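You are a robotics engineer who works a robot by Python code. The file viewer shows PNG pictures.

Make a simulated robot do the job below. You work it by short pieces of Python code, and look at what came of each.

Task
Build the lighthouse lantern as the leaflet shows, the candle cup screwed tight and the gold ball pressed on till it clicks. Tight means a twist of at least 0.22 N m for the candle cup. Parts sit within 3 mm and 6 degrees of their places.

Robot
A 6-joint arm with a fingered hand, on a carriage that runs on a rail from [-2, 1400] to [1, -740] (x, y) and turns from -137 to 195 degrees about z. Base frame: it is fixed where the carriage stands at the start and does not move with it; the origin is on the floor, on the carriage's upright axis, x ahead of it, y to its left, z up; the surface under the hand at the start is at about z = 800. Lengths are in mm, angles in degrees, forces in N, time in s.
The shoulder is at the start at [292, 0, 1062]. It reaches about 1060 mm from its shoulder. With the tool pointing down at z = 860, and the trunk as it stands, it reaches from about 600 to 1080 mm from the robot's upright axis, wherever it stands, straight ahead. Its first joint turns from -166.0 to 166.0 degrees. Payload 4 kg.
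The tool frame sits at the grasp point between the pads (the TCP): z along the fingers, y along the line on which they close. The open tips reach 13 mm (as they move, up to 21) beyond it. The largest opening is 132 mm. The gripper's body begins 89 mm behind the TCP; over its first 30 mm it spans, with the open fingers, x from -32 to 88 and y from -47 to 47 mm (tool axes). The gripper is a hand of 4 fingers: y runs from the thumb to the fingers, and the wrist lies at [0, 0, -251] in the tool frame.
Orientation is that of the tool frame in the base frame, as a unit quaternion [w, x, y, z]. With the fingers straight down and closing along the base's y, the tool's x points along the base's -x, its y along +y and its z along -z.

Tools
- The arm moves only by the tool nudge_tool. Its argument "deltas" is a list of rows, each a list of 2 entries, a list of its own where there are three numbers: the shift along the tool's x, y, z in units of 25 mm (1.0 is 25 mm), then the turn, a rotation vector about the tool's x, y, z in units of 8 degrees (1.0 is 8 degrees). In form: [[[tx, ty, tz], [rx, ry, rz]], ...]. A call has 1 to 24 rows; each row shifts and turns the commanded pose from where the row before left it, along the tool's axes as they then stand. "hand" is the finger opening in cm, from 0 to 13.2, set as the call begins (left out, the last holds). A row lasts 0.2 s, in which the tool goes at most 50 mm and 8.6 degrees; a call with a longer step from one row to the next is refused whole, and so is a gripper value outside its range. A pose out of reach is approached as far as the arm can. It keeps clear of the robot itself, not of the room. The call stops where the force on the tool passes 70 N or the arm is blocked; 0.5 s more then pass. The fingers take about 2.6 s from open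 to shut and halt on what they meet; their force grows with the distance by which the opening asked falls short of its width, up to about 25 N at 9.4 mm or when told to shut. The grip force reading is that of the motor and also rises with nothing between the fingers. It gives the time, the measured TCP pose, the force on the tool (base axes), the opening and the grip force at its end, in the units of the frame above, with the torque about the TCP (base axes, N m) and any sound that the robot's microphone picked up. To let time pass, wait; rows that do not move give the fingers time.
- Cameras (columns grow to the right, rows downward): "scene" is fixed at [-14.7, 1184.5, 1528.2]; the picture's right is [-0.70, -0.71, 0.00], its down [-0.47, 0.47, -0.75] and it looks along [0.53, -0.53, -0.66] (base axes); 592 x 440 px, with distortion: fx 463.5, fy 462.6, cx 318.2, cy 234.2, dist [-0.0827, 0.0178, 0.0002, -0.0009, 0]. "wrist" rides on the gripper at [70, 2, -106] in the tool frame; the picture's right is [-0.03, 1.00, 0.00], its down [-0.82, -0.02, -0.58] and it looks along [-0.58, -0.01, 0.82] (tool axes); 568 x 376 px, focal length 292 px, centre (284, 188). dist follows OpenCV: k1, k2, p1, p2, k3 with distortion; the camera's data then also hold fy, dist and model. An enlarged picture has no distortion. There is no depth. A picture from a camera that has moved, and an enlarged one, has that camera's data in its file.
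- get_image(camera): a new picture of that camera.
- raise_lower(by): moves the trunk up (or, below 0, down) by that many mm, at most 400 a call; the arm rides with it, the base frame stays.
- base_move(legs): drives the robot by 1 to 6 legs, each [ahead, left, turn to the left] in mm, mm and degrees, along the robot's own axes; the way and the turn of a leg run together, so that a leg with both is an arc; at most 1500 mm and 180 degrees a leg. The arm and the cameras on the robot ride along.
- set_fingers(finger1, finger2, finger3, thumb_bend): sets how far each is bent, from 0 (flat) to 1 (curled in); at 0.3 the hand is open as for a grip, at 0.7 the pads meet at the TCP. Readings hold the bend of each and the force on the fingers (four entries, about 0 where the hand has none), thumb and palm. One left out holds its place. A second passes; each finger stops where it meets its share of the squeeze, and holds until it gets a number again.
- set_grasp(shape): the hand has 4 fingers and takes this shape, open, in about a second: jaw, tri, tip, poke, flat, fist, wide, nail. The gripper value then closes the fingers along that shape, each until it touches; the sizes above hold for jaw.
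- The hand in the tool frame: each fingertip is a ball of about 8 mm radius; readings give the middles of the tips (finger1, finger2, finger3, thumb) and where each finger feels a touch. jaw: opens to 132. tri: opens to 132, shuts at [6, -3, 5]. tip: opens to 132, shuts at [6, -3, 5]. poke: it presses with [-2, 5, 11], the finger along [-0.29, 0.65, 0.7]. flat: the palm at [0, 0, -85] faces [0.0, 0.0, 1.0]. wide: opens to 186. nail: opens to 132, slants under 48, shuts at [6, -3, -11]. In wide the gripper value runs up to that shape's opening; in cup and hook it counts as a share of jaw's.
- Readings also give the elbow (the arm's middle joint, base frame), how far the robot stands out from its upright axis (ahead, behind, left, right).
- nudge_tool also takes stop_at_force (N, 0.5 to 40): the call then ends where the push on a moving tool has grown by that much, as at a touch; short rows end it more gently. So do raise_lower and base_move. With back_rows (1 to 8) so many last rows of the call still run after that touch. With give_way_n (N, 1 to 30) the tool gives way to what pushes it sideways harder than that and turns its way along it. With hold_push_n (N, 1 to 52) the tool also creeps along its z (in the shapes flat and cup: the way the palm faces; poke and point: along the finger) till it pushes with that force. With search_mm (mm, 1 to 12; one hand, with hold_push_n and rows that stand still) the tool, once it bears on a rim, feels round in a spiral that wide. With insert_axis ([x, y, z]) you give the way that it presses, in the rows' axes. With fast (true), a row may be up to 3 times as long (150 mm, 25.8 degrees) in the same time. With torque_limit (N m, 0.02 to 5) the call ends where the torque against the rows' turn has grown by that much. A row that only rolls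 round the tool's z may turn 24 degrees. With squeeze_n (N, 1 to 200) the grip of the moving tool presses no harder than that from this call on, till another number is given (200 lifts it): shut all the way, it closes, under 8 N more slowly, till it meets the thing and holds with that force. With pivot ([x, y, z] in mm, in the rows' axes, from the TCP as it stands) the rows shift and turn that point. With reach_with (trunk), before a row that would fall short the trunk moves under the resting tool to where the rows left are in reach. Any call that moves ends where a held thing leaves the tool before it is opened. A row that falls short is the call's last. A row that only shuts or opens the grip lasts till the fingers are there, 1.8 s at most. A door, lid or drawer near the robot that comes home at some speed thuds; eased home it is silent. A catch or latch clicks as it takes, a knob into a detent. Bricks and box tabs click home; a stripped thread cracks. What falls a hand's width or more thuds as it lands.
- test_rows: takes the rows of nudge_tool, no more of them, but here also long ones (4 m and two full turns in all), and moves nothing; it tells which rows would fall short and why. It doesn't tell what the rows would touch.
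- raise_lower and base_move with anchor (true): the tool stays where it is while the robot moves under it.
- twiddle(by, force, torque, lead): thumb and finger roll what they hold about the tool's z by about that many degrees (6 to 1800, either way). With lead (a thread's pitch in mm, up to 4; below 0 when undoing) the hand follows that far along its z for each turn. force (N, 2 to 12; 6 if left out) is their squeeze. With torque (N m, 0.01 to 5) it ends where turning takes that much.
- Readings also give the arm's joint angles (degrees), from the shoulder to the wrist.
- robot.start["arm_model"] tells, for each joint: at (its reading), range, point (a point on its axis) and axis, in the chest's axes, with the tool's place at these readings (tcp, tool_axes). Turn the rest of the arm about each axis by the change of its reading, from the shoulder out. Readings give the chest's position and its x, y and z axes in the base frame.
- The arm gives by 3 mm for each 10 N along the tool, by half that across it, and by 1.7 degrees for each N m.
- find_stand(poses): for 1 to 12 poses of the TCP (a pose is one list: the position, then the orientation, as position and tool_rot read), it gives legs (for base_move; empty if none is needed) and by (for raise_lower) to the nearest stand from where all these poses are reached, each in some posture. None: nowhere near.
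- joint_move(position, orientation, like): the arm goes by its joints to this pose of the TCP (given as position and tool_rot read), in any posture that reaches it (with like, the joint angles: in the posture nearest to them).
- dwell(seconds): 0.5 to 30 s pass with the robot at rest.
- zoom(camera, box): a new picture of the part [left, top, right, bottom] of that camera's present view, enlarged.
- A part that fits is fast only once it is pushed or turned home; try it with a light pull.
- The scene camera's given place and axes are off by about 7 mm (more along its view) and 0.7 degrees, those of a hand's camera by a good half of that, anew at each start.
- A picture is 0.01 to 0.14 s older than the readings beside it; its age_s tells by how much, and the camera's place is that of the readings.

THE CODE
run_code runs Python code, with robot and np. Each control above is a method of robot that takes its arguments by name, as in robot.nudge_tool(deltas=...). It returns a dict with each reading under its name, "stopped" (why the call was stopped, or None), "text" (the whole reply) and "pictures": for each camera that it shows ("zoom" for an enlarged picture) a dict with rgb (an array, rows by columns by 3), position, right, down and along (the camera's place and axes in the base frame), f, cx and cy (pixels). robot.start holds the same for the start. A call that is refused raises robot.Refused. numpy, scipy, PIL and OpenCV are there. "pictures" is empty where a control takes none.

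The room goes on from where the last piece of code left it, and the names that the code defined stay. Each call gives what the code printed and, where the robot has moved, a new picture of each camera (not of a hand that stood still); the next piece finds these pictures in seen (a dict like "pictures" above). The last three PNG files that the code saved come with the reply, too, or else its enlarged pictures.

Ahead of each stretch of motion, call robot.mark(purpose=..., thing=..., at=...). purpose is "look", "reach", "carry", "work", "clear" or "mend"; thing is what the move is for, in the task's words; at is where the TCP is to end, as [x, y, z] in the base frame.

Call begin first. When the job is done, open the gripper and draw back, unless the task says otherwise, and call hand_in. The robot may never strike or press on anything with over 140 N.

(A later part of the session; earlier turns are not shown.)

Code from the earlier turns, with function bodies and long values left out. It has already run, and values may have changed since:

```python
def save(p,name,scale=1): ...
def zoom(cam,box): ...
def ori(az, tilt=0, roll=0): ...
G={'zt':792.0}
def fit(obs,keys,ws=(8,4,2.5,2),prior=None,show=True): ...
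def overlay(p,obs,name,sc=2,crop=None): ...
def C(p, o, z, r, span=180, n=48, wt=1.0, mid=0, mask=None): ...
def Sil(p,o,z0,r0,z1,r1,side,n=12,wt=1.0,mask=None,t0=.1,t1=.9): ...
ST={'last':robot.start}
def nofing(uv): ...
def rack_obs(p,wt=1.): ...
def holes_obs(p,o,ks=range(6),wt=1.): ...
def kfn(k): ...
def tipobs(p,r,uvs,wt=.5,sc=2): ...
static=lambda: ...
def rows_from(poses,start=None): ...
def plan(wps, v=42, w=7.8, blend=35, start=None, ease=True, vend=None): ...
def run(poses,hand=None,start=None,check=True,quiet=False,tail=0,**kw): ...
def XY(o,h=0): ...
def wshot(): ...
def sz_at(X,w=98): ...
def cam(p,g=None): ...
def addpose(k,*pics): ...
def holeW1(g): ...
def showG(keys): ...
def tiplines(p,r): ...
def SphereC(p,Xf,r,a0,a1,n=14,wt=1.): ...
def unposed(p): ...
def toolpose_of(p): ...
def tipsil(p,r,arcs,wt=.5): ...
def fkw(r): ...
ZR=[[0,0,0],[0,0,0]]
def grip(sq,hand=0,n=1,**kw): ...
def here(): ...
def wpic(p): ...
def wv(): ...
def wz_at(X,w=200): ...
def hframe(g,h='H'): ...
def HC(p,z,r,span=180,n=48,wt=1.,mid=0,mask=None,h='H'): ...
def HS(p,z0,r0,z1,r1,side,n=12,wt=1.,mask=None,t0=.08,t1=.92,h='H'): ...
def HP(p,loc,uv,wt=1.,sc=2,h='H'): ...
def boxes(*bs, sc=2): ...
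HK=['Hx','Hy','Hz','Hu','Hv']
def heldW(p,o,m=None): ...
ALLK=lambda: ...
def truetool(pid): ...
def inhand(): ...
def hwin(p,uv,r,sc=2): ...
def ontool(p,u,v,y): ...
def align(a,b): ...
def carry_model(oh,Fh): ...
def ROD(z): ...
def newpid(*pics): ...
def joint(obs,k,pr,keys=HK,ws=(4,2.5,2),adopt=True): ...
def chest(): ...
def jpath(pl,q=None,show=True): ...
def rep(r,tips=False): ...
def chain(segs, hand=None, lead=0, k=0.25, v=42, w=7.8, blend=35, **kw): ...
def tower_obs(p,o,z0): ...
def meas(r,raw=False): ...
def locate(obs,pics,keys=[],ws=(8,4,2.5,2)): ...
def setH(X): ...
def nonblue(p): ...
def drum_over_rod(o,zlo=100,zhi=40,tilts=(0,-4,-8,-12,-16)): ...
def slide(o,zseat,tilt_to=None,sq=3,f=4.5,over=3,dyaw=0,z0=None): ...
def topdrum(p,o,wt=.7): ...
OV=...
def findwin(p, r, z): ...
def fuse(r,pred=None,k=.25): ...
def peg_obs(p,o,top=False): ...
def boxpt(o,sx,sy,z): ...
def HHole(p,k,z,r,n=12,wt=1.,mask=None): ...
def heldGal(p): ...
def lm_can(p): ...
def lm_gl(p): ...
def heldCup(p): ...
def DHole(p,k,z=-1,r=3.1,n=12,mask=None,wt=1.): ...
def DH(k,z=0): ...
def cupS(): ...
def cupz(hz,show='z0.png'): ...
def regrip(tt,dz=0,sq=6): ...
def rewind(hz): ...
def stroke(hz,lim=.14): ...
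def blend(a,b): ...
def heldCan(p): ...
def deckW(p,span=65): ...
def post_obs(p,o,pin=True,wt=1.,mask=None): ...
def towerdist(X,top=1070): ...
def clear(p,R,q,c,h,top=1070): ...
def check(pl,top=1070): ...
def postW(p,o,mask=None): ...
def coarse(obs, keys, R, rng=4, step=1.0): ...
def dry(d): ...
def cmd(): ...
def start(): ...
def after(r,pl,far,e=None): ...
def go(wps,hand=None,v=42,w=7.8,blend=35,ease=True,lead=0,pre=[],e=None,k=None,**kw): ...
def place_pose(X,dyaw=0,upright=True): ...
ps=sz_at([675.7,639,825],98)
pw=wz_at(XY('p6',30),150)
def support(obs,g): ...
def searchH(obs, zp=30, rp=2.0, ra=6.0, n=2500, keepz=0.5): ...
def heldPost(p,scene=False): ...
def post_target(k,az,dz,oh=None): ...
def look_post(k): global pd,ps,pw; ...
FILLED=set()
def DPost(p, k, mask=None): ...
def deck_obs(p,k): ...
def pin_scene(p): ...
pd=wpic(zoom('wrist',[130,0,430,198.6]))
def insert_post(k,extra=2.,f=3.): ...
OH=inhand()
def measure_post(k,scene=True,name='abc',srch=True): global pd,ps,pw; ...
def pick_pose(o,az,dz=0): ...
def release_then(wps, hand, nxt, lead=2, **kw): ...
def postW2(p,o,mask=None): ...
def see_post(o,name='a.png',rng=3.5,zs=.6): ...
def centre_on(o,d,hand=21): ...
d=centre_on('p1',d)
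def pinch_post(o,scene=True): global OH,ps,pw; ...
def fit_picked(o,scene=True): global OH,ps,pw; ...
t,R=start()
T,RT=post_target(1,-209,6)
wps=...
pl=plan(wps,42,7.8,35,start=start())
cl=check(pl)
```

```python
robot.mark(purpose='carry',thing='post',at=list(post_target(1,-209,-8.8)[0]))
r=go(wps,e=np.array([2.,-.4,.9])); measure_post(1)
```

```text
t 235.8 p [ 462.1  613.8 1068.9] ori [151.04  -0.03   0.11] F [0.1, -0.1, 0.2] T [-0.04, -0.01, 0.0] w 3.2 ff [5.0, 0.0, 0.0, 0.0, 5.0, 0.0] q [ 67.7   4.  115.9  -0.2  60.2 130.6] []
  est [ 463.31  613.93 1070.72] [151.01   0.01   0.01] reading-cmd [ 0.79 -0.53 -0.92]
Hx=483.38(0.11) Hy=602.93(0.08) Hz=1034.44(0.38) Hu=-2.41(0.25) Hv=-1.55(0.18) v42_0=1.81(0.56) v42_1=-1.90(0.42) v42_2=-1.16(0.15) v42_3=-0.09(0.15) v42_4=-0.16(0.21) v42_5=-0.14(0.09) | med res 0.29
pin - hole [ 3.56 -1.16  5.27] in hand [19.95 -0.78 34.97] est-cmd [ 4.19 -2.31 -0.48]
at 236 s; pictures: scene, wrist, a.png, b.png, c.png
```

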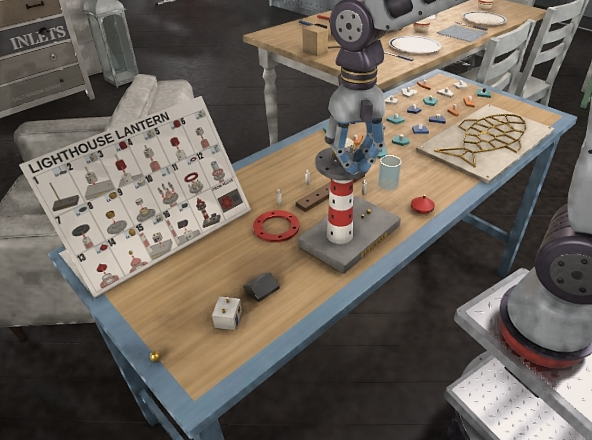

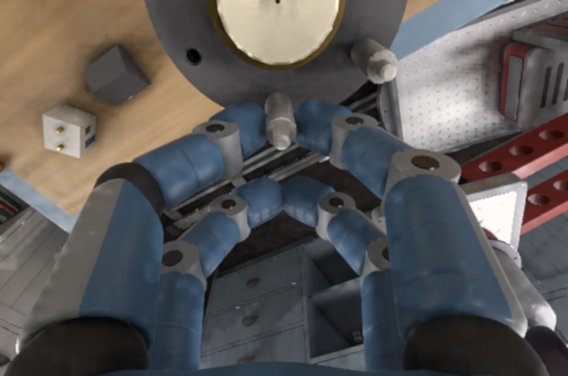

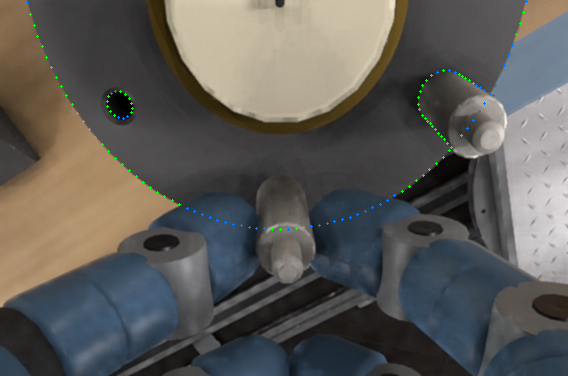

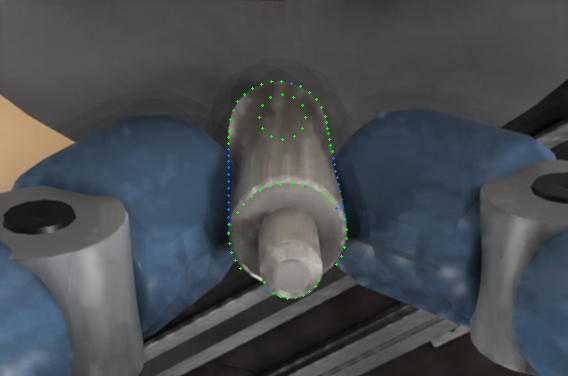

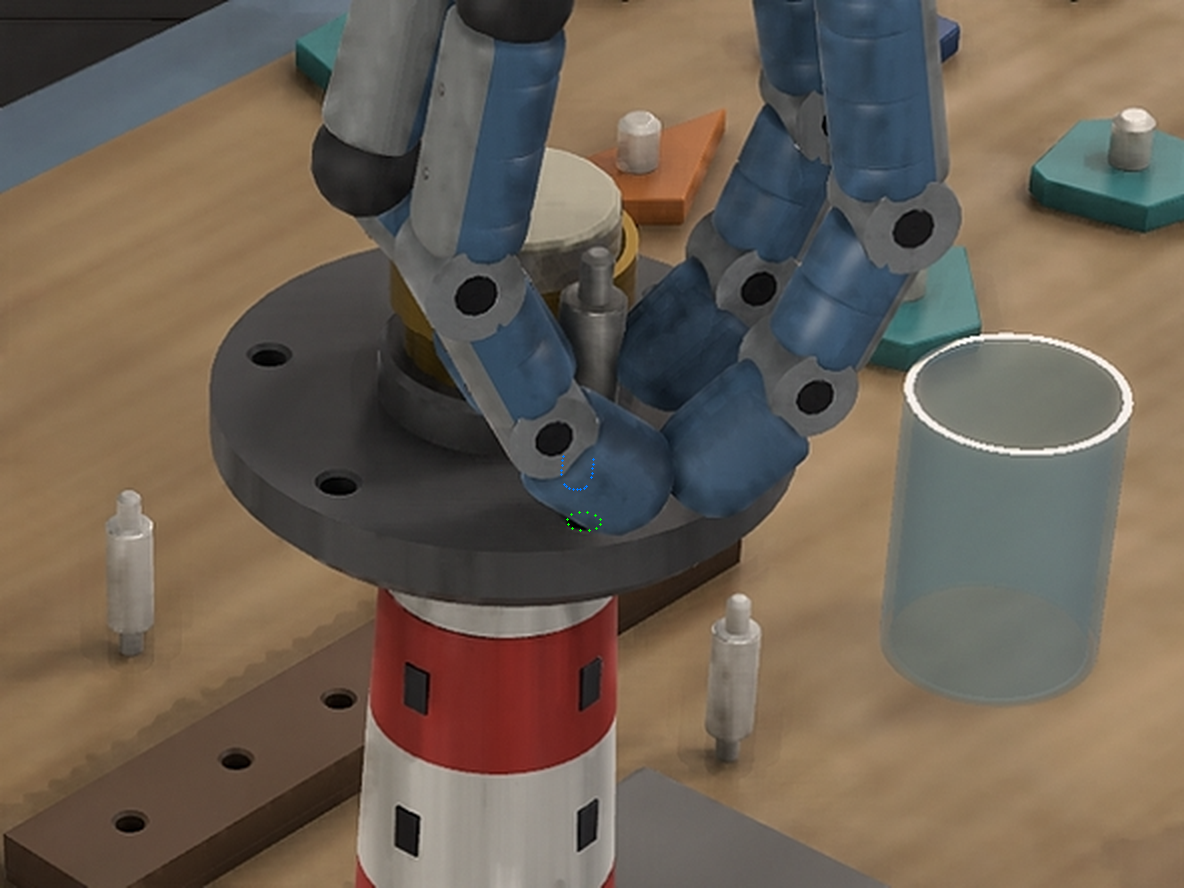

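```python
def top_scene(p):
    m=nonblue(p); h1,h=G['ph1'],G['ph']
    return [HC(p,h-1.3,2.8,span=70,mid=180,n=8,mask=m),HS(p,h1,2.8,h,2.8,1,n=4,t0=.5,t1=.85,mask=m),HS(p,h1,2.8,h,2.8,-1,n=4,t0=.5,t1=.85,mask=m),HC(p,h1-.4,6,span=30,mid=100,n=5,mask=m),HC(p,h1-.4,6,span=30,mid=-100,n=5,mask=m),HS(p,h1-8,6,h1,6,1,n=5,mask=m),HS(p,h1-8,6,h1,6,-1,n=5,mask=m)]
o,F=hframe(G); p2=sz_at(o+35*F[:,2],50); ts=top_scene(p2)
for c in ts: c.snap(4)
overlay(p2,ts,'a.png')
```

```text
at 236 s; pictures: a.png
```

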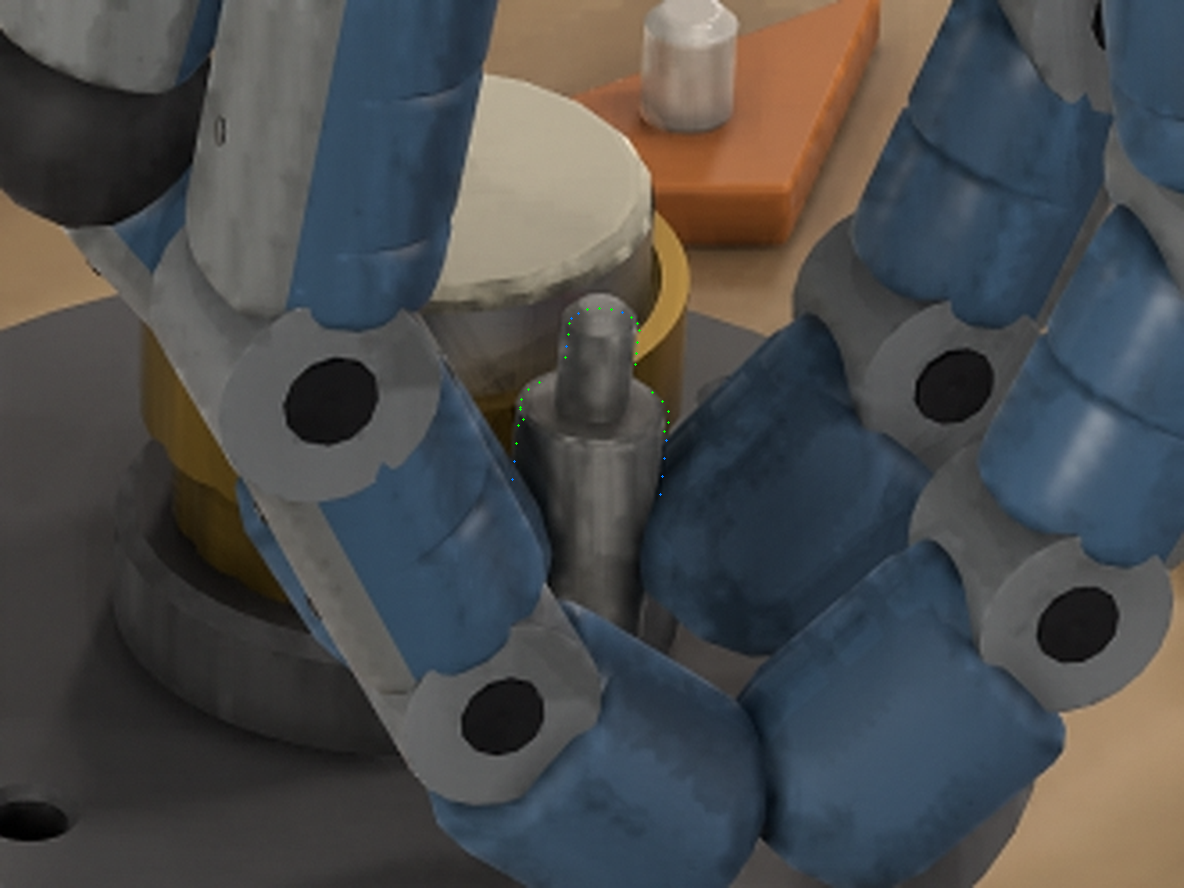

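```python
p5=sz_at(XY('p5',25),50)
G.update(ph0=9,ph1=39,ph=48)
def post_full(p,o):
    return [Sil(p,o,'zt+ph0',6,'zt+ph1',6,s,n=10) for s in(-1,1)]+[C(p,o,'zt+ph0+.4',6,span=70,n=12),C(p,o,'zt+1',2.8,span=70,n=8),C(p,o,'zt+ph',1.85,span=50,mid=180,n=6),C(p,o,'zt+ph1',5.6,span=18,mid=125,n=4),C(p,o,'zt+ph1',5.6,span=18,mid=-125,n=4)]
ob=post_full(p5,'p5'); overlay(p5,ob,'a.png')
```

```text
at 236 s; pictures: a.png
```

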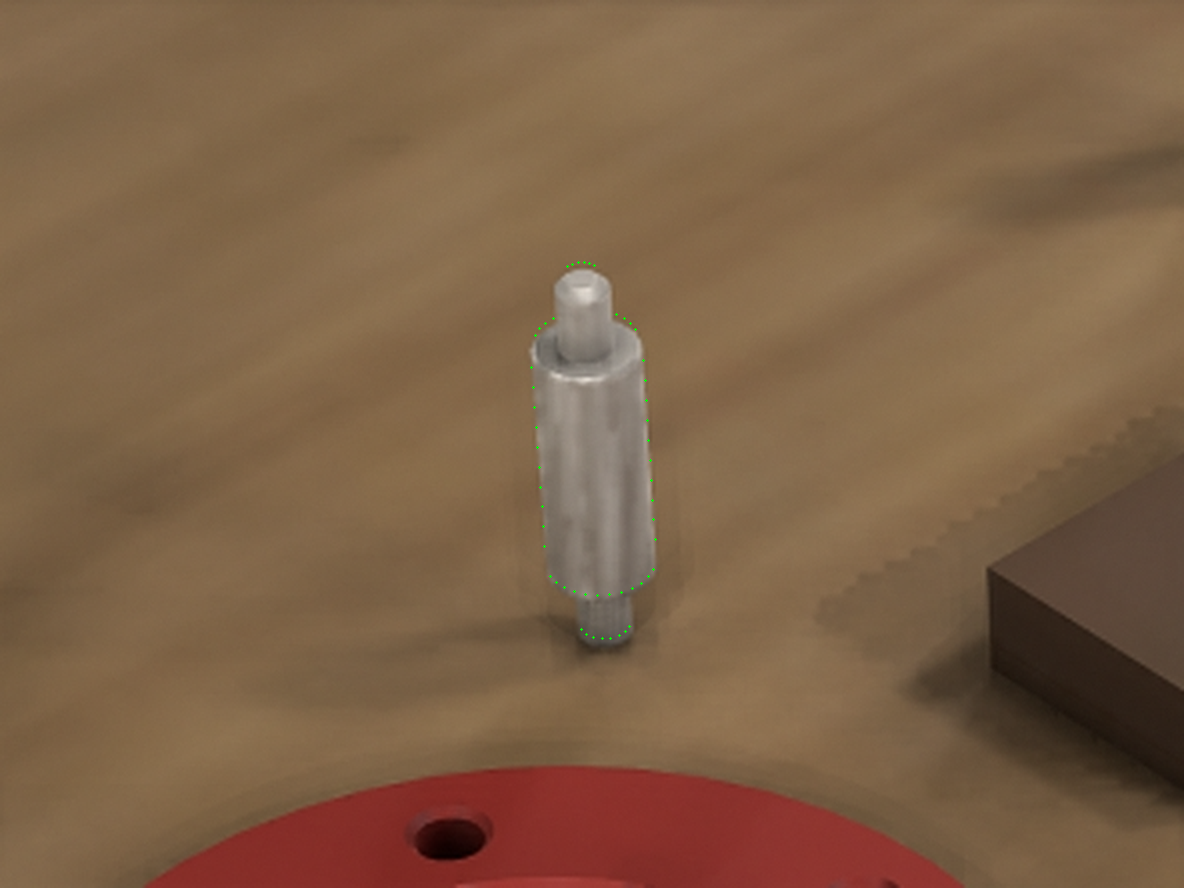

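```python
for o in('p2','p3','p4','p5'):
    p=sz_at(XY(o,25),50); ob=post_full(p,o); x0=(G[o+'x'],G[o+'y']); fit(ob,[o+'x',o+'y'],ws=(5,3,2)); print('   was',np.round(x0,2))
def heldPost(p,scene=False):
    m=nonblue(p); h0,h1,h=G['ph0'],G['ph1'],G['ph']
    L=[HS(p,h0,6,h1,6,s,n=16,mask=m,t0=.03,t1=.97) for s in(-1,1)]+[HC(p,h0+.4,6,span=75,n=18,mask=m),HC(p,h-1,2.8,span=70,mid=180,n=10,mask=m)]
    if scene: return L+[HC(p,1,2.8,span=60,n=6,mask=m),HS(p,0,2.8,h0,2.8,1,n=3,t0=.15,t1=.5,mask=m),HS(p,0,2.8,h0,2.8,-1,n=3,t0=.15,t1=.5,mask=m)]+top_scene(p)[1:5]
    return L+[HC(p,h1-.4,6,span=25,mid=s*100,n=6) for s in(-1,1)]+[HC(p,h1,5.6,span=60,n=10,wt=.4)]
def top_scene(p):
    m=nonblue(p); h1,h=G['ph1'],G['ph']
    return [HC(p,h,1.85,span=50,mid=180,n=8,mask=m),HS(p,h1,2.8,h,2.8,1,n=4,t0=.5,t1=.85,mask=m),HS(p,h1,2.8,h,2.8,-1,n=4,t0=.5,t1=.85,mask=m),HC(p,h1-.4,6,span=30,mid=100,n=5,mask=m),HC(p,h1-.4,6,span=30,mid=-100,n=5,mask=m),HS(p,h1-8,6,h1,6,1,n=5,mask=m),HS(p,h1-8,6,h1,6,-1,n=5,mask=m)]
def pin_scene(p):
    m=nonblue(p); h0=G['ph0']
    return [HC(p,1,2.8,span=60,n=8,mask=m),HS(p,0,2.8,h0,2.8,1,n=5,t0=.15,t1=.6,mask=m),HS(p,0,2.8,h0,2.8,-1,n=5,t0=.15,t1=.6,mask=m)]
def postW2(p,o,mask=None):
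    return [Sil(p,o,'zt+ph0','pr','zt+ph1','pr',s,n=14,t0=.05,t1=.95) for s in(-1,1)]+[C(p,o,'zt+ph0+.4','pr',span=75,n=14),C(p,o,'zt+ph-1','pp',span=70,mid=180,n=10),C(p,o,'zt+ph1',5.6,span=60,n=12,wt=.5)]+[C(p,o,'zt+ph1-.4',6,span=25,mid=s*100,n=6) for s in(-1,1)]
def measure_post(k,scene='pin',name='abc',srch=True):
    global pd,pw,ps
    carry_model(*OH); o,F=hframe(G)
    pw=wz_at(o+25*F[:,2],150); pd=wpic(zoom('wrist',[130,0,430,198.6])); ps=sz_at(DH(k,25),70)
    kk,pr=newpid(pd,pw); od=deck_obs(pd,k); e0=ST['est']
    for i in range(3): pr[f'{kk}_{i}']=(0,3)
    fit(od,list(pr),ws=(8,4,2),prior=pr,show=False); ST['est']=truetool(kk); carry_model(*OH); ST['est']=e0
    op=heldPost(pw)
    if srch: searchH(op,rp=1.5,ra=3.5,n=1600,keepz=.2)
    ks=list(pr); pr['Hz']=(G['Hz'],1.)
    fit(od+op,HK+ks,ws=(4,3,2),prior=pr,show=not scene)
    os_={'all':lambda:heldPost(ps,True),'pin':lambda:pin_scene(ps),'top':lambda:top_scene(ps),'both':lambda:top_scene(ps)+pin_scene(ps),None:lambda:[]}[scene]()
    if os_: print('   wrist only',hframe(G)[0]-DH(k)); fit(od+op+os_,HK+ks,ws=(5,3,2,2),prior=pr)
    ST['est']=truetool(kk)
    if 'a' in name: overlay(pd,od,'a.png',sc=1)
    if 'b' in name: overlay(pw,op+[DHole(pw,k)],'b.png',sc=2)
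    if 'c' in name: overlay(ps,os_+[DHole(ps,k)],'c.png')
    print('pin - hole',hframe(G)[0]-DH(k),'in hand',inhand()[0],'est-cmd',here()[0]-ST['cmd'][0])
OH=inhand(); measure_post(1,'top','bc')
```

```text
p2x=609.09(0.05) p2y=392.92(0.05) | med res 0.23
   was [610.25 391.63]
p3x=743.64(0.14) p3y=358.44(0.15) | med res 0.61
   was [744.45 355.88]
p4x=746.89(0.06) p4y=466.85(0.06) | med res 0.25
   was [747.93 465.75]
p5x=733.51(0.06) p5y=580.58(0.05) | med res 0.35
   was [734.3  579.92]
   wrist only [ 3.79 -1.21  5.17]
Hx=483.62(0.06) Hy=602.95(0.05) Hz=1034.14(0.07) Hu=-1.97(0.10) Hv=-1.57(0.12) v43_0=0.32(0.24) v43_1=0.39(0.30) v43_2=0.21(0.14) v43_3=-0.17(0.11) v43_4=0.02(0.09) v43_5=-0.01(0.06) | med res 0.23
pin - hole [ 3.79 -1.15  4.98] in hand [19.9  -0.8  35.41] est-cmd [ 4.47 -2.24 -0.35]
at 236 s; pictures: b.png, c.png
```

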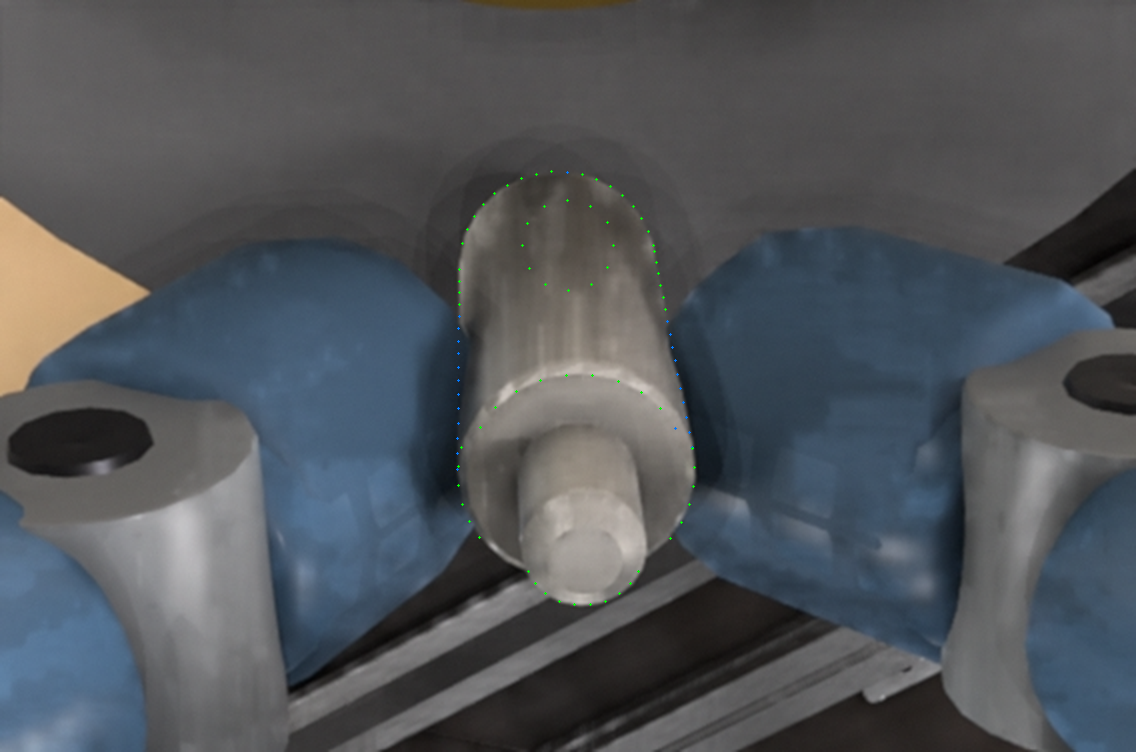

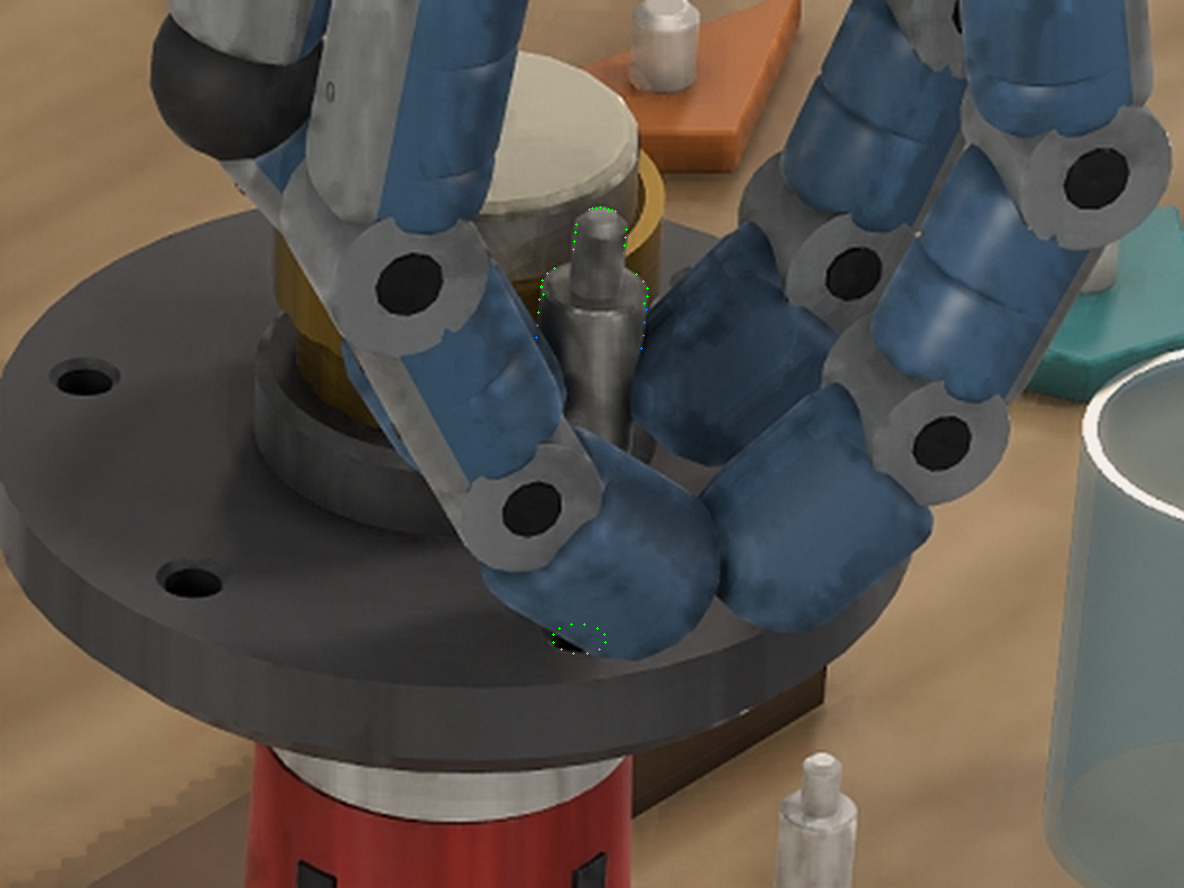

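```python
def over_hole(k,h=2.):
    global OH
    OH=inhand(); o,F=hframe(G); t,R=start(); return go([(t+DH(k,h)-o,R)],v=3.,ease=False)
over_hole(1); measure_post(1,'top','b')
```

```text
t 236.4 p [ 458.6  615.4 1068.5] ori [151.04  -0.14   0.08] F [0.6, 0.6, -0.3] T [0.0, 0.0, 0.0] w 3.2 ff [4.9, 0.0, 0.0, 0.0, 4.9, 0.0] q [ 67.4   3.6 116.6  -0.2  59.8 130.9] []
  est [ 461.98  613.24 1066.49] [151.01   0.01   0.  ] reading-cmd [ 0.61 -0.12  1.68]
   wrist only [0.36 0.06 3.58]
Hx=480.23(0.06) Hy=604.20(0.05) Hz=1032.77(0.07) Hu=-1.85(0.11) Hv=-1.66(0.13) v44_0=0.32(0.24) v44_1=0.31(0.33) v44_2=1.62(0.14) v44_3=-0.20(0.12) v44_4=0.01(0.09) v44_5=-0.16(0.07) | med res 0.23
pin - hole [0.4  0.1  3.61] in hand [19.99 -0.82 35.25] est-cmd [ 4.38 -2.18  1.17]
at 236 s; pictures: scene, wrist, b.png
```

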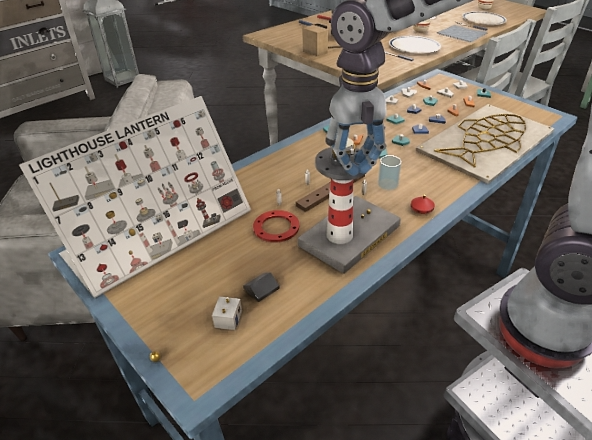

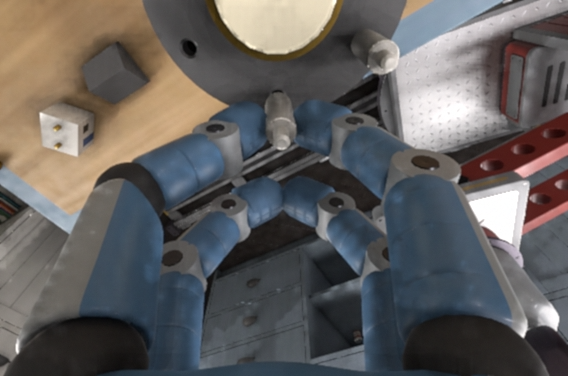

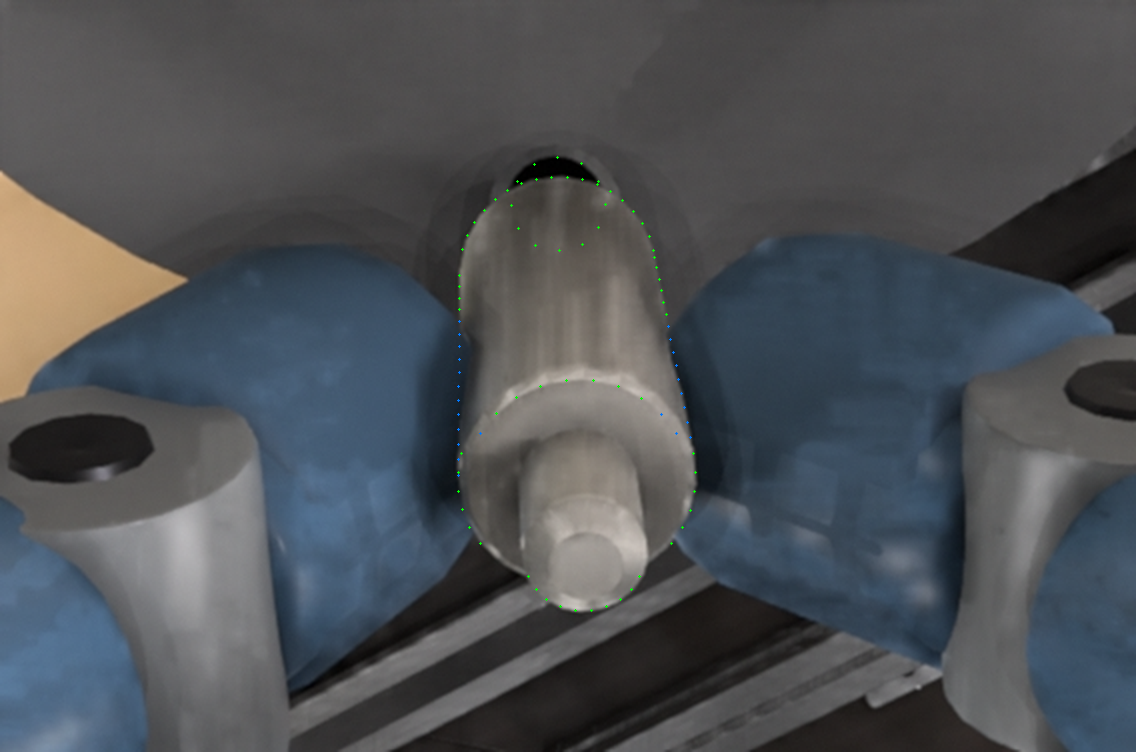

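```python
def insert_post(k,extra=2.,f=3.):
    global OH
    OH=inhand(); o,F=hframe(G); t,R=start(); d=DH(k)-o; lean=F[:2,2]*26
    robot.mark(purpose='carry',thing='post',at=list(t+d+[0,0,-9]))
    P_=([t+[d[0],d[1],d[2]+4]] if d[2]<-5 else [])+[t+[d[0],d[1],d[2]+1],t+d+[0,0,-2],t+d+np.r_[-.5*lean,-5],t+d+np.r_[-lean,-8],t+d+np.r_[-lean,-9-extra]]
    pl=[(p,R) for p in P_]; e=t-ST['cmd'][0]
    r=run(pl,start=(t,R),stop_at_force=f); after(r,pl,False,e); print('est',ST['est'][0],'planned seat',t[2]+d[2]-9); return r
r=insert_post(1,extra=1.5); measure_post(1,None,'b')
t,R=start(); T,RT=pick_pose('p2',-100,4)
wps=[(t+[0,0,55],R),(np.array([540,500,1112.]),ori(-150)),(np.array([600,390,1040.]),ori(-112)),(T+[0,2,90],RT),(T,RT)]
pl=plan(wps,42,7.8,35,start=start()); cl=check(pl); print(cl.round(0).T);print(T,[p.round(0) for p,_ in pl])
```

```text
t 237.8 p [ 457.6  616.4 1054.5] ori [151.04  -0.14   0.08] F [-0.2, 0.8, 2.2] T [-0.03, -0.01, 0.03] w 3.1 ff [5.3, 0.0, 0.1, 0.0, 5.6, 0.0] q [ 67.3   4.4 117.8  -0.2  57.7 131. ] []
est [ 462.81  613.99 1053.88] planned seat 1055.3833613762947
Hx=479.68(0.08) Hy=604.58(0.07) Hz=1020.30(0.33) Hu=-0.27(0.17) Hv=-0.16(0.16) v45_0=-0.46(0.30) v45_1=-0.13(0.33) v45_2=1.45(0.12) v45_3=-0.07(0.13) v45_4=-0.05(0.12) v45_5=-0.22(0.07) | med res 0.24
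pin - hole [-0.14  0.48 -8.86] in hand [19.46 -0.17 34.96] est-cmd [ 4.55 -2.09  2.46]
end [ 95.  40. 101.  -0.  40.  -6.   0.] min|J6| 40.0 J5 -0.0 0.0 J7 -6.0 130.0 max step [ 2.  3.  3.  0.  5. 10.] err 0.0 rows 21
   clearance forearm,wrist,hand [113. 111.  28.] at rows [20  0  0]
[[210. 240. 245. 245. 245. 246. 246. 246. 247. 244. 235. 228. 223. 221. 214. 192. 167. 146. 128. 118. 113.]
 [111. 142. 146. 147. 147. 147. 147. 148. 148. 146. 140. 136. 136. 141. 143. 132. 123. 122. 123. 124. 124.]
 [ 28.  55.  59.  59.  59.  59.  59.  60.  60.  56.  44.  32.  40.  64.  87.  89.  87.  87.  89.  97. 104.]]
[604.45 375.26 837.83] [array([ 463.,  614., 1075.]), array([ 465.,  611., 1106.]), array([ 473.,  598., 1110.]), array([ 483.,  584., 1111.]), array([ 493.,  569., 1111.]), array([ 503.,  555., 1111.]), array([ 512.,  541., 1111.]), array([ 522.,  526., 1112.]), array([ 532.,  512., 1112.]), array([ 542.,  495., 1108.]), array([ 554.,  475., 1096.]), array([ 565.,  454., 1082.]), array([ 577.,  432., 1068.]), array([ 589.,  411., 1054.]), array([ 598.,  393., 1033.]), array([602., 385., 999.]), array([603., 381., 959.]), array([604., 378., 920.]), array([604., 376., 880.]), array([604., 376., 852.]), array([604., 375., 838.])]
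at 238 s; pictures: scene, wrist, b.png
```

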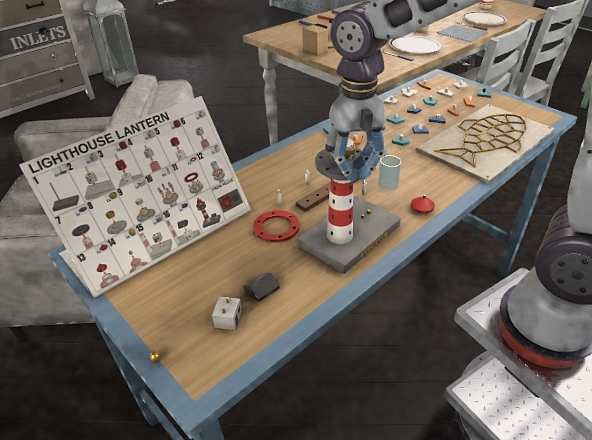

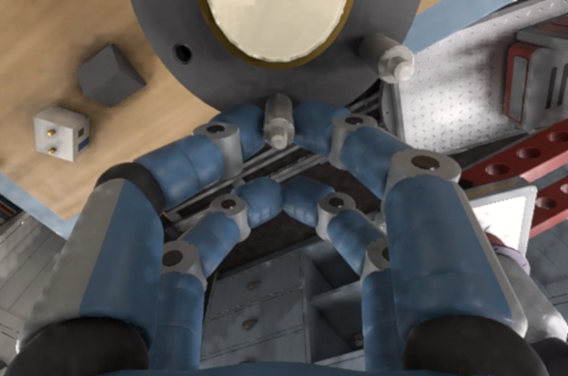

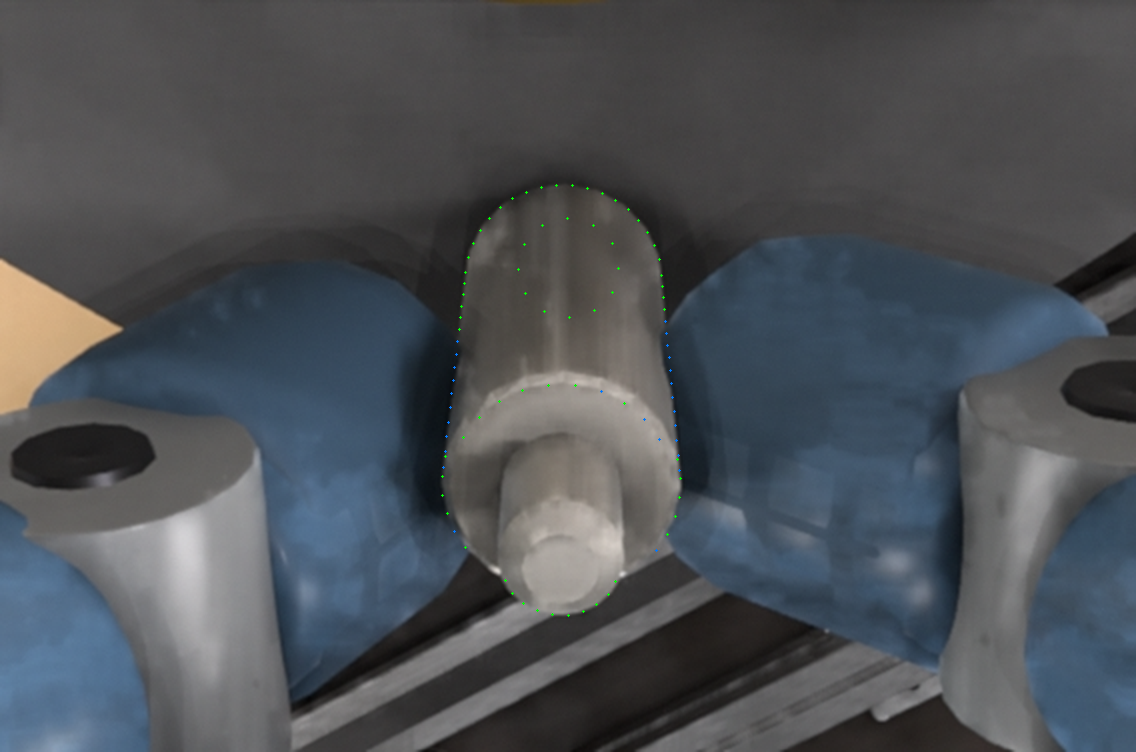

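```python
def release_then(wps,hand,nxt,lead=2,**kw):
    t,R=start(); robot.mark(purpose='clear',thing=nxt.pop('was','post'),at=list(wps[0][0]))
    r=robot.nudge_tool(deltas=[ZR],hand=hand/10); ST['last']=r; print('opened',r['width'],r['t'])
    robot.mark(**nxt); return go(wps,**kw)
r=release_then(wps,32,dict(purpose='reach',thing='post',at=list(pick_pose('p2',-100)[0])),e=np.array([1.8,0,.8]))
FILLED.add(1)
d=see_post('p2','a.png'); save(sz_at(DH(1,15),110),'c.png',1); print('est-cmd',here()[0]-ST['cmd'][0])
```

```text
opened 32.2 239.3
t 243.9 p [602.7 374.4 838.4] ori [-100.14    0.01   -0.16] F [0.3, -0.7, -0.5] T [0.02, 0.01, 0.05] w 32.3 ff [0.1, 0.1, 0.0, 0.0, 0.1, 0.0] q [ 95.2  39.7 100.9   0.   39.6  -5.9] []
  est [604.3  374.45 838.35] [-100.02    0.01   -0.01] reading-cmd [ 0.2  -0.05  0.85]
v46_0=2.01(0.19) v46_1=0.69(0.27) v46_2=0.11(0.20) v46_3=-0.05(0.09) v46_4=0.27(0.08) v46_5=0.00(0.12) | med res 0.28
post from pinch (tool axes) [-0.   -1.35  4.72]
est-cmd [3.33 0.6  1.03]
at 244 s; pictures: scene, wrist, a.png, c.png
```

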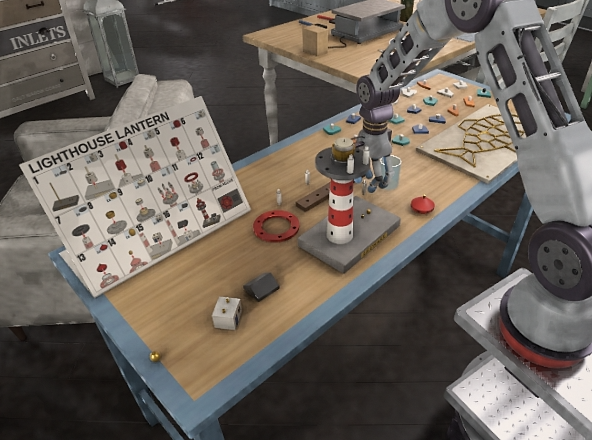

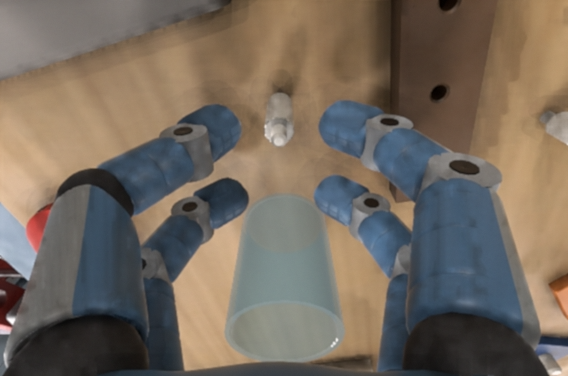

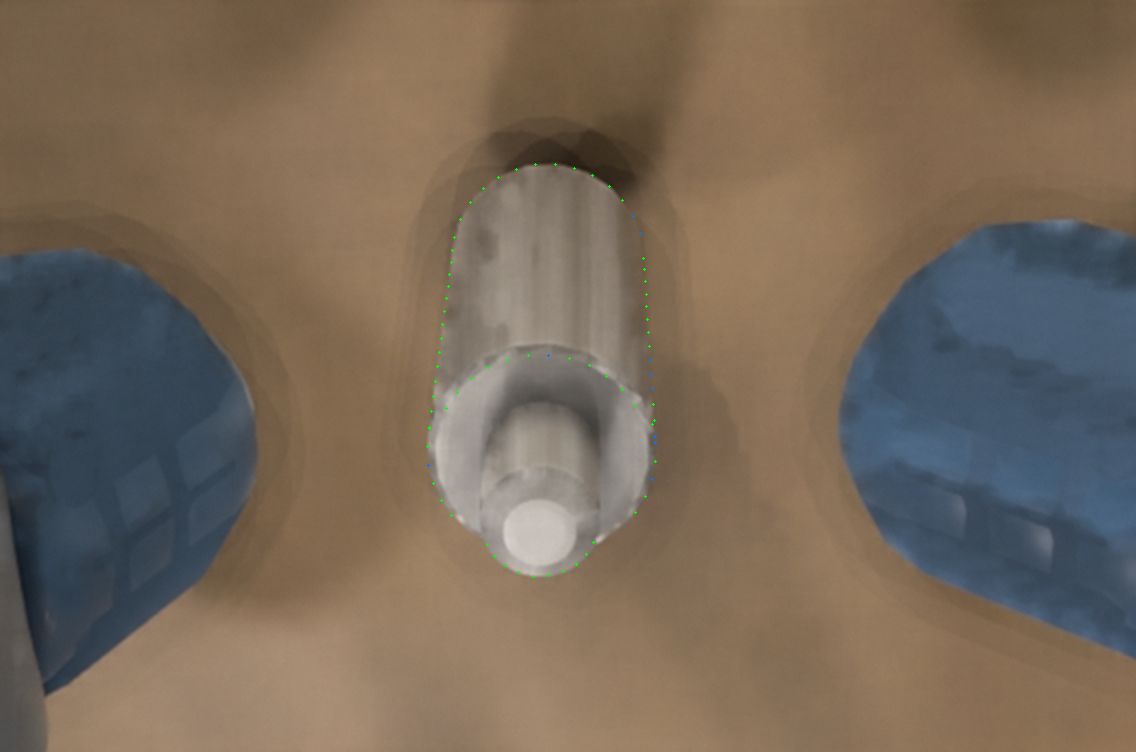

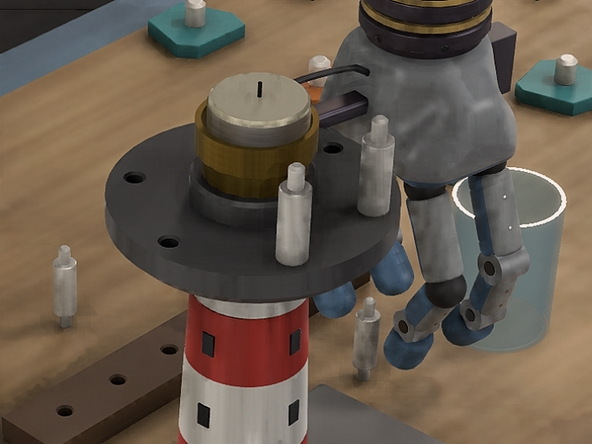

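```python
OV['glassW']=wv(); OV['glassWz']=wpic(zoom('wrist',[134,177,434,375.6]))
PIN=np.array([18.2,.5,5.]); d=d+[0,1,0]
def take_post(o,d):
    d=centre_on(o,d*[1,1,.95])
    if np.abs(d[:2]).max()>1.6: print('OFF, not closing'); return False
    r=grip(4); ST['cmd']=cmd(); ST['est']=(ST['est'][0],ST['cmd'][1]); fit_picked(o); return True
ok=take_post('p2',d)
t,R=start(); T,RT=post_target(3,-89,5)
wps=[(t+[0,2,70],R),(np.array([560,450,1070.]),ori(-93)),(T+[0,0,22],RT),(T,RT)]
pl=plan(wps,42,7.8,35,start=start()); cl=check(pl); print(T,[p.round(0) for p,_ in pl])
```

```text
t 244.7 p [603.3 376.2 833.8] ori [-100.14    0.01   -0.16] F [0.3, 0.3, 0.2] T [0.01, 0.07, 0.0] w 22.3 ff [0.0, 0.0, 0.0, 0.0, 0.0, 0.0] q [ 95.2  40.  101.1   0.   39.   -5.8] []
  est [605.46 375.09 834.1 ] [-100.02    0.01   -0.01] reading-cmd [1.08 1.65 0.73]
v47_0=0.45(0.19) v47_1=0.99(0.27) v47_2=0.13(0.18) v47_3=-0.10(0.10) v47_4=0.33(0.08) v47_5=0.00(0.12) | med res 0.29
post from pinch (tool axes) [-0.77  0.3   0.54]
t 245.9 p [603.3 376.2 833.8] ori [-100.14    0.01   -0.16] F [0.4, 0.5, -0.1] T [-0.01, 0.02, 0.0] w 3.6 ff [0.6, 0.1, 0.1, 0.0, 0.6, 0.0] q [ 95.2  40.  101.1   0.   39.   -5.9] ['mean force: [0.06, 0.02, 0.1]']
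  tips [[17.9, 13.5, 6.4], [-18.8, 6.1, 5.8], [-17.1, -7.8, 5.9], [18.3, -12.3, 4.8]] touch [[19.8, 6.6, 6.5], None, None, [19.5, -6.3, 6.3]]
Hx=608.13(0.04) Hy=393.40(0.07) Hz=798.52(0.25) Hu=1.35(0.07) Hv=-0.43(0.12) | med res 0.31
in hand [17.72 -0.24 35.91] [-0.    0.02 -1.  ]
end [ 81.  11. 107.  -0.  62.  -3.   0.] min|J6| 41.0 J5 -0.0 0.0 J7 -6.0 -3.0 max step [3. 4. 2. 0. 4. 2.] err 0.0 rows 11
   clearance forearm,wrist,hand [118.  97.  23.] at rows [ 0  4 10]
[ 521.41  518.09 1070.07] [array([605., 376., 853.]), array([604., 379., 891.]), array([599., 388., 926.]), array([590., 402., 959.]), array([581., 416., 993.]), array([ 572.,  431., 1026.]), array([ 562.,  447., 1057.]), array([ 547.,  472., 1077.]), array([ 530.,  503., 1087.]), array([ 521.,  518., 1083.]), array([ 521.,  518., 1070.])]
at 246 s; pictures: scene, wrist, a.png, b.png
```

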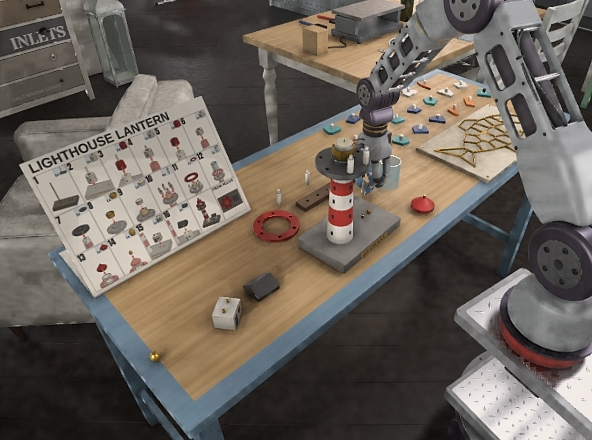

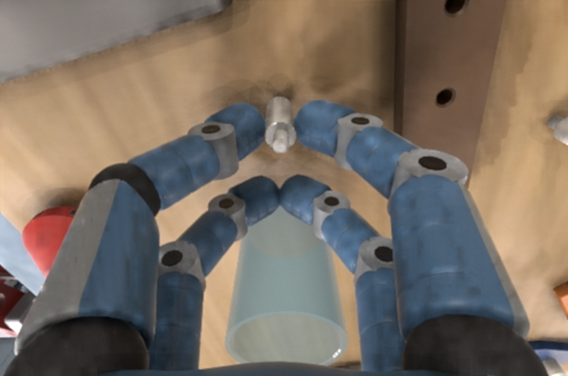

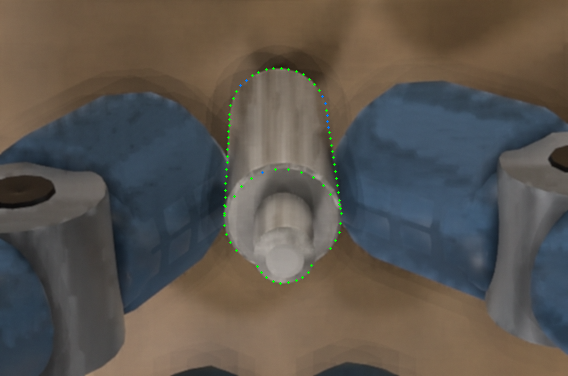

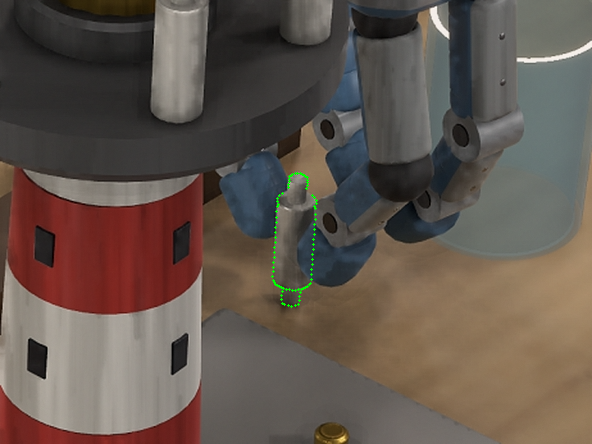

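```python
r=rep(robot.nudge_tool(deltas=[ZR],hand=0,squeeze_n=5),True)
```

```text
t 246.2 p [603.3 376.2 833.8] ori [-100.14    0.01   -0.16] F [0.0, 0.5, 1.1] T [-0.01, -0.01, -0.02] w 4.5 ff [3.4, 0.1, 0.1, 0.0, 3.4, 0.0] q [ 95.2  40.  101.1   0.   39.   -5.9] ['mean force: [0.03, 0.23, 0.29]']
  tips [[17.8, 13.3, 4.9], [-18.1, 4.8, 5.6], [-17.9, -7.6, 4.8], [17.8, -11.3, 5.3]] touch [[18.6, 6.7, 5.3], None, None, [19.8, -5.7, 4.4]]
at 246 s; pictures: scene, wrist
```

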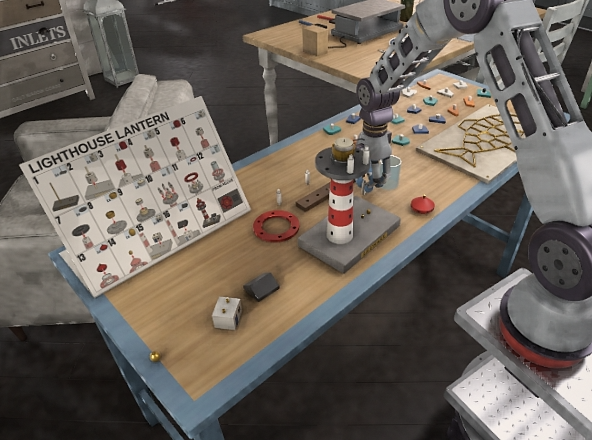

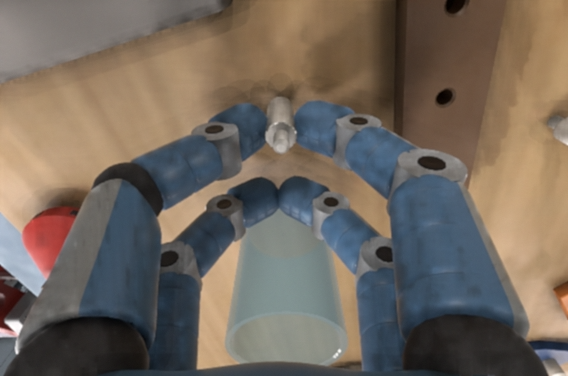

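```python
fit_picked('p2'); t,R=start(); T,RT=post_target(3,-89,5)
wps=[(t+[0,2,70],R),(np.array([555,455,1072.]),ori(-93)),(T+[0,0,22],RT),(T,RT)]
robot.mark(purpose='carry',thing='post',at=list(post_target(3,-89,-9)[0]))
r=go(wps,e=np.array([2.4,.3,.6])); measure_post(3,None,'abc')
```

```text
Hx=608.66(0.04) Hy=393.40(0.06) Hz=798.86(0.17) Hu=0.92(0.07) Hv=-0.42(0.10) | med res 0.30
in hand [17.81  0.28 35.57] [-0.    0.02 -1.  ]
t 248.7 p [ 517.3  517.4 1069. ] ori [-89.11  -0.    -0.16] F [0.1, -0.2, 0.6] T [0.0, 0.02, -0.03] w 3.9 ff [4.7, 0.0, 0.1, 0.0, 4.6, 0.0] q [ 81.   10.2 108.    0.   61.9  -2.7] []
  est [ 521.63  518.06 1069.62] [-89.     0.01  -0.01] reading-cmd [-1.93 -0.36 -0.02]
Hx=520.99(0.07) Hy=535.91(0.10) Hz=1034.77(0.34) Hu=0.44(0.14) Hv=0.16(0.22) v48_0=-0.63(0.35) v48_1=0.05(0.43) v48_2=0.10(0.14) v48_3=-0.16(0.17) v48_4=-0.03(0.12) v48_5=-0.22(0.07) | med res 0.22
pin - hole [0.13 0.11 5.61] in hand [18.19  0.43 35.09] est-cmd [1.56 0.06 0.89]
at 249 s; pictures: scene, wrist, a.png, b.png, c.png
```

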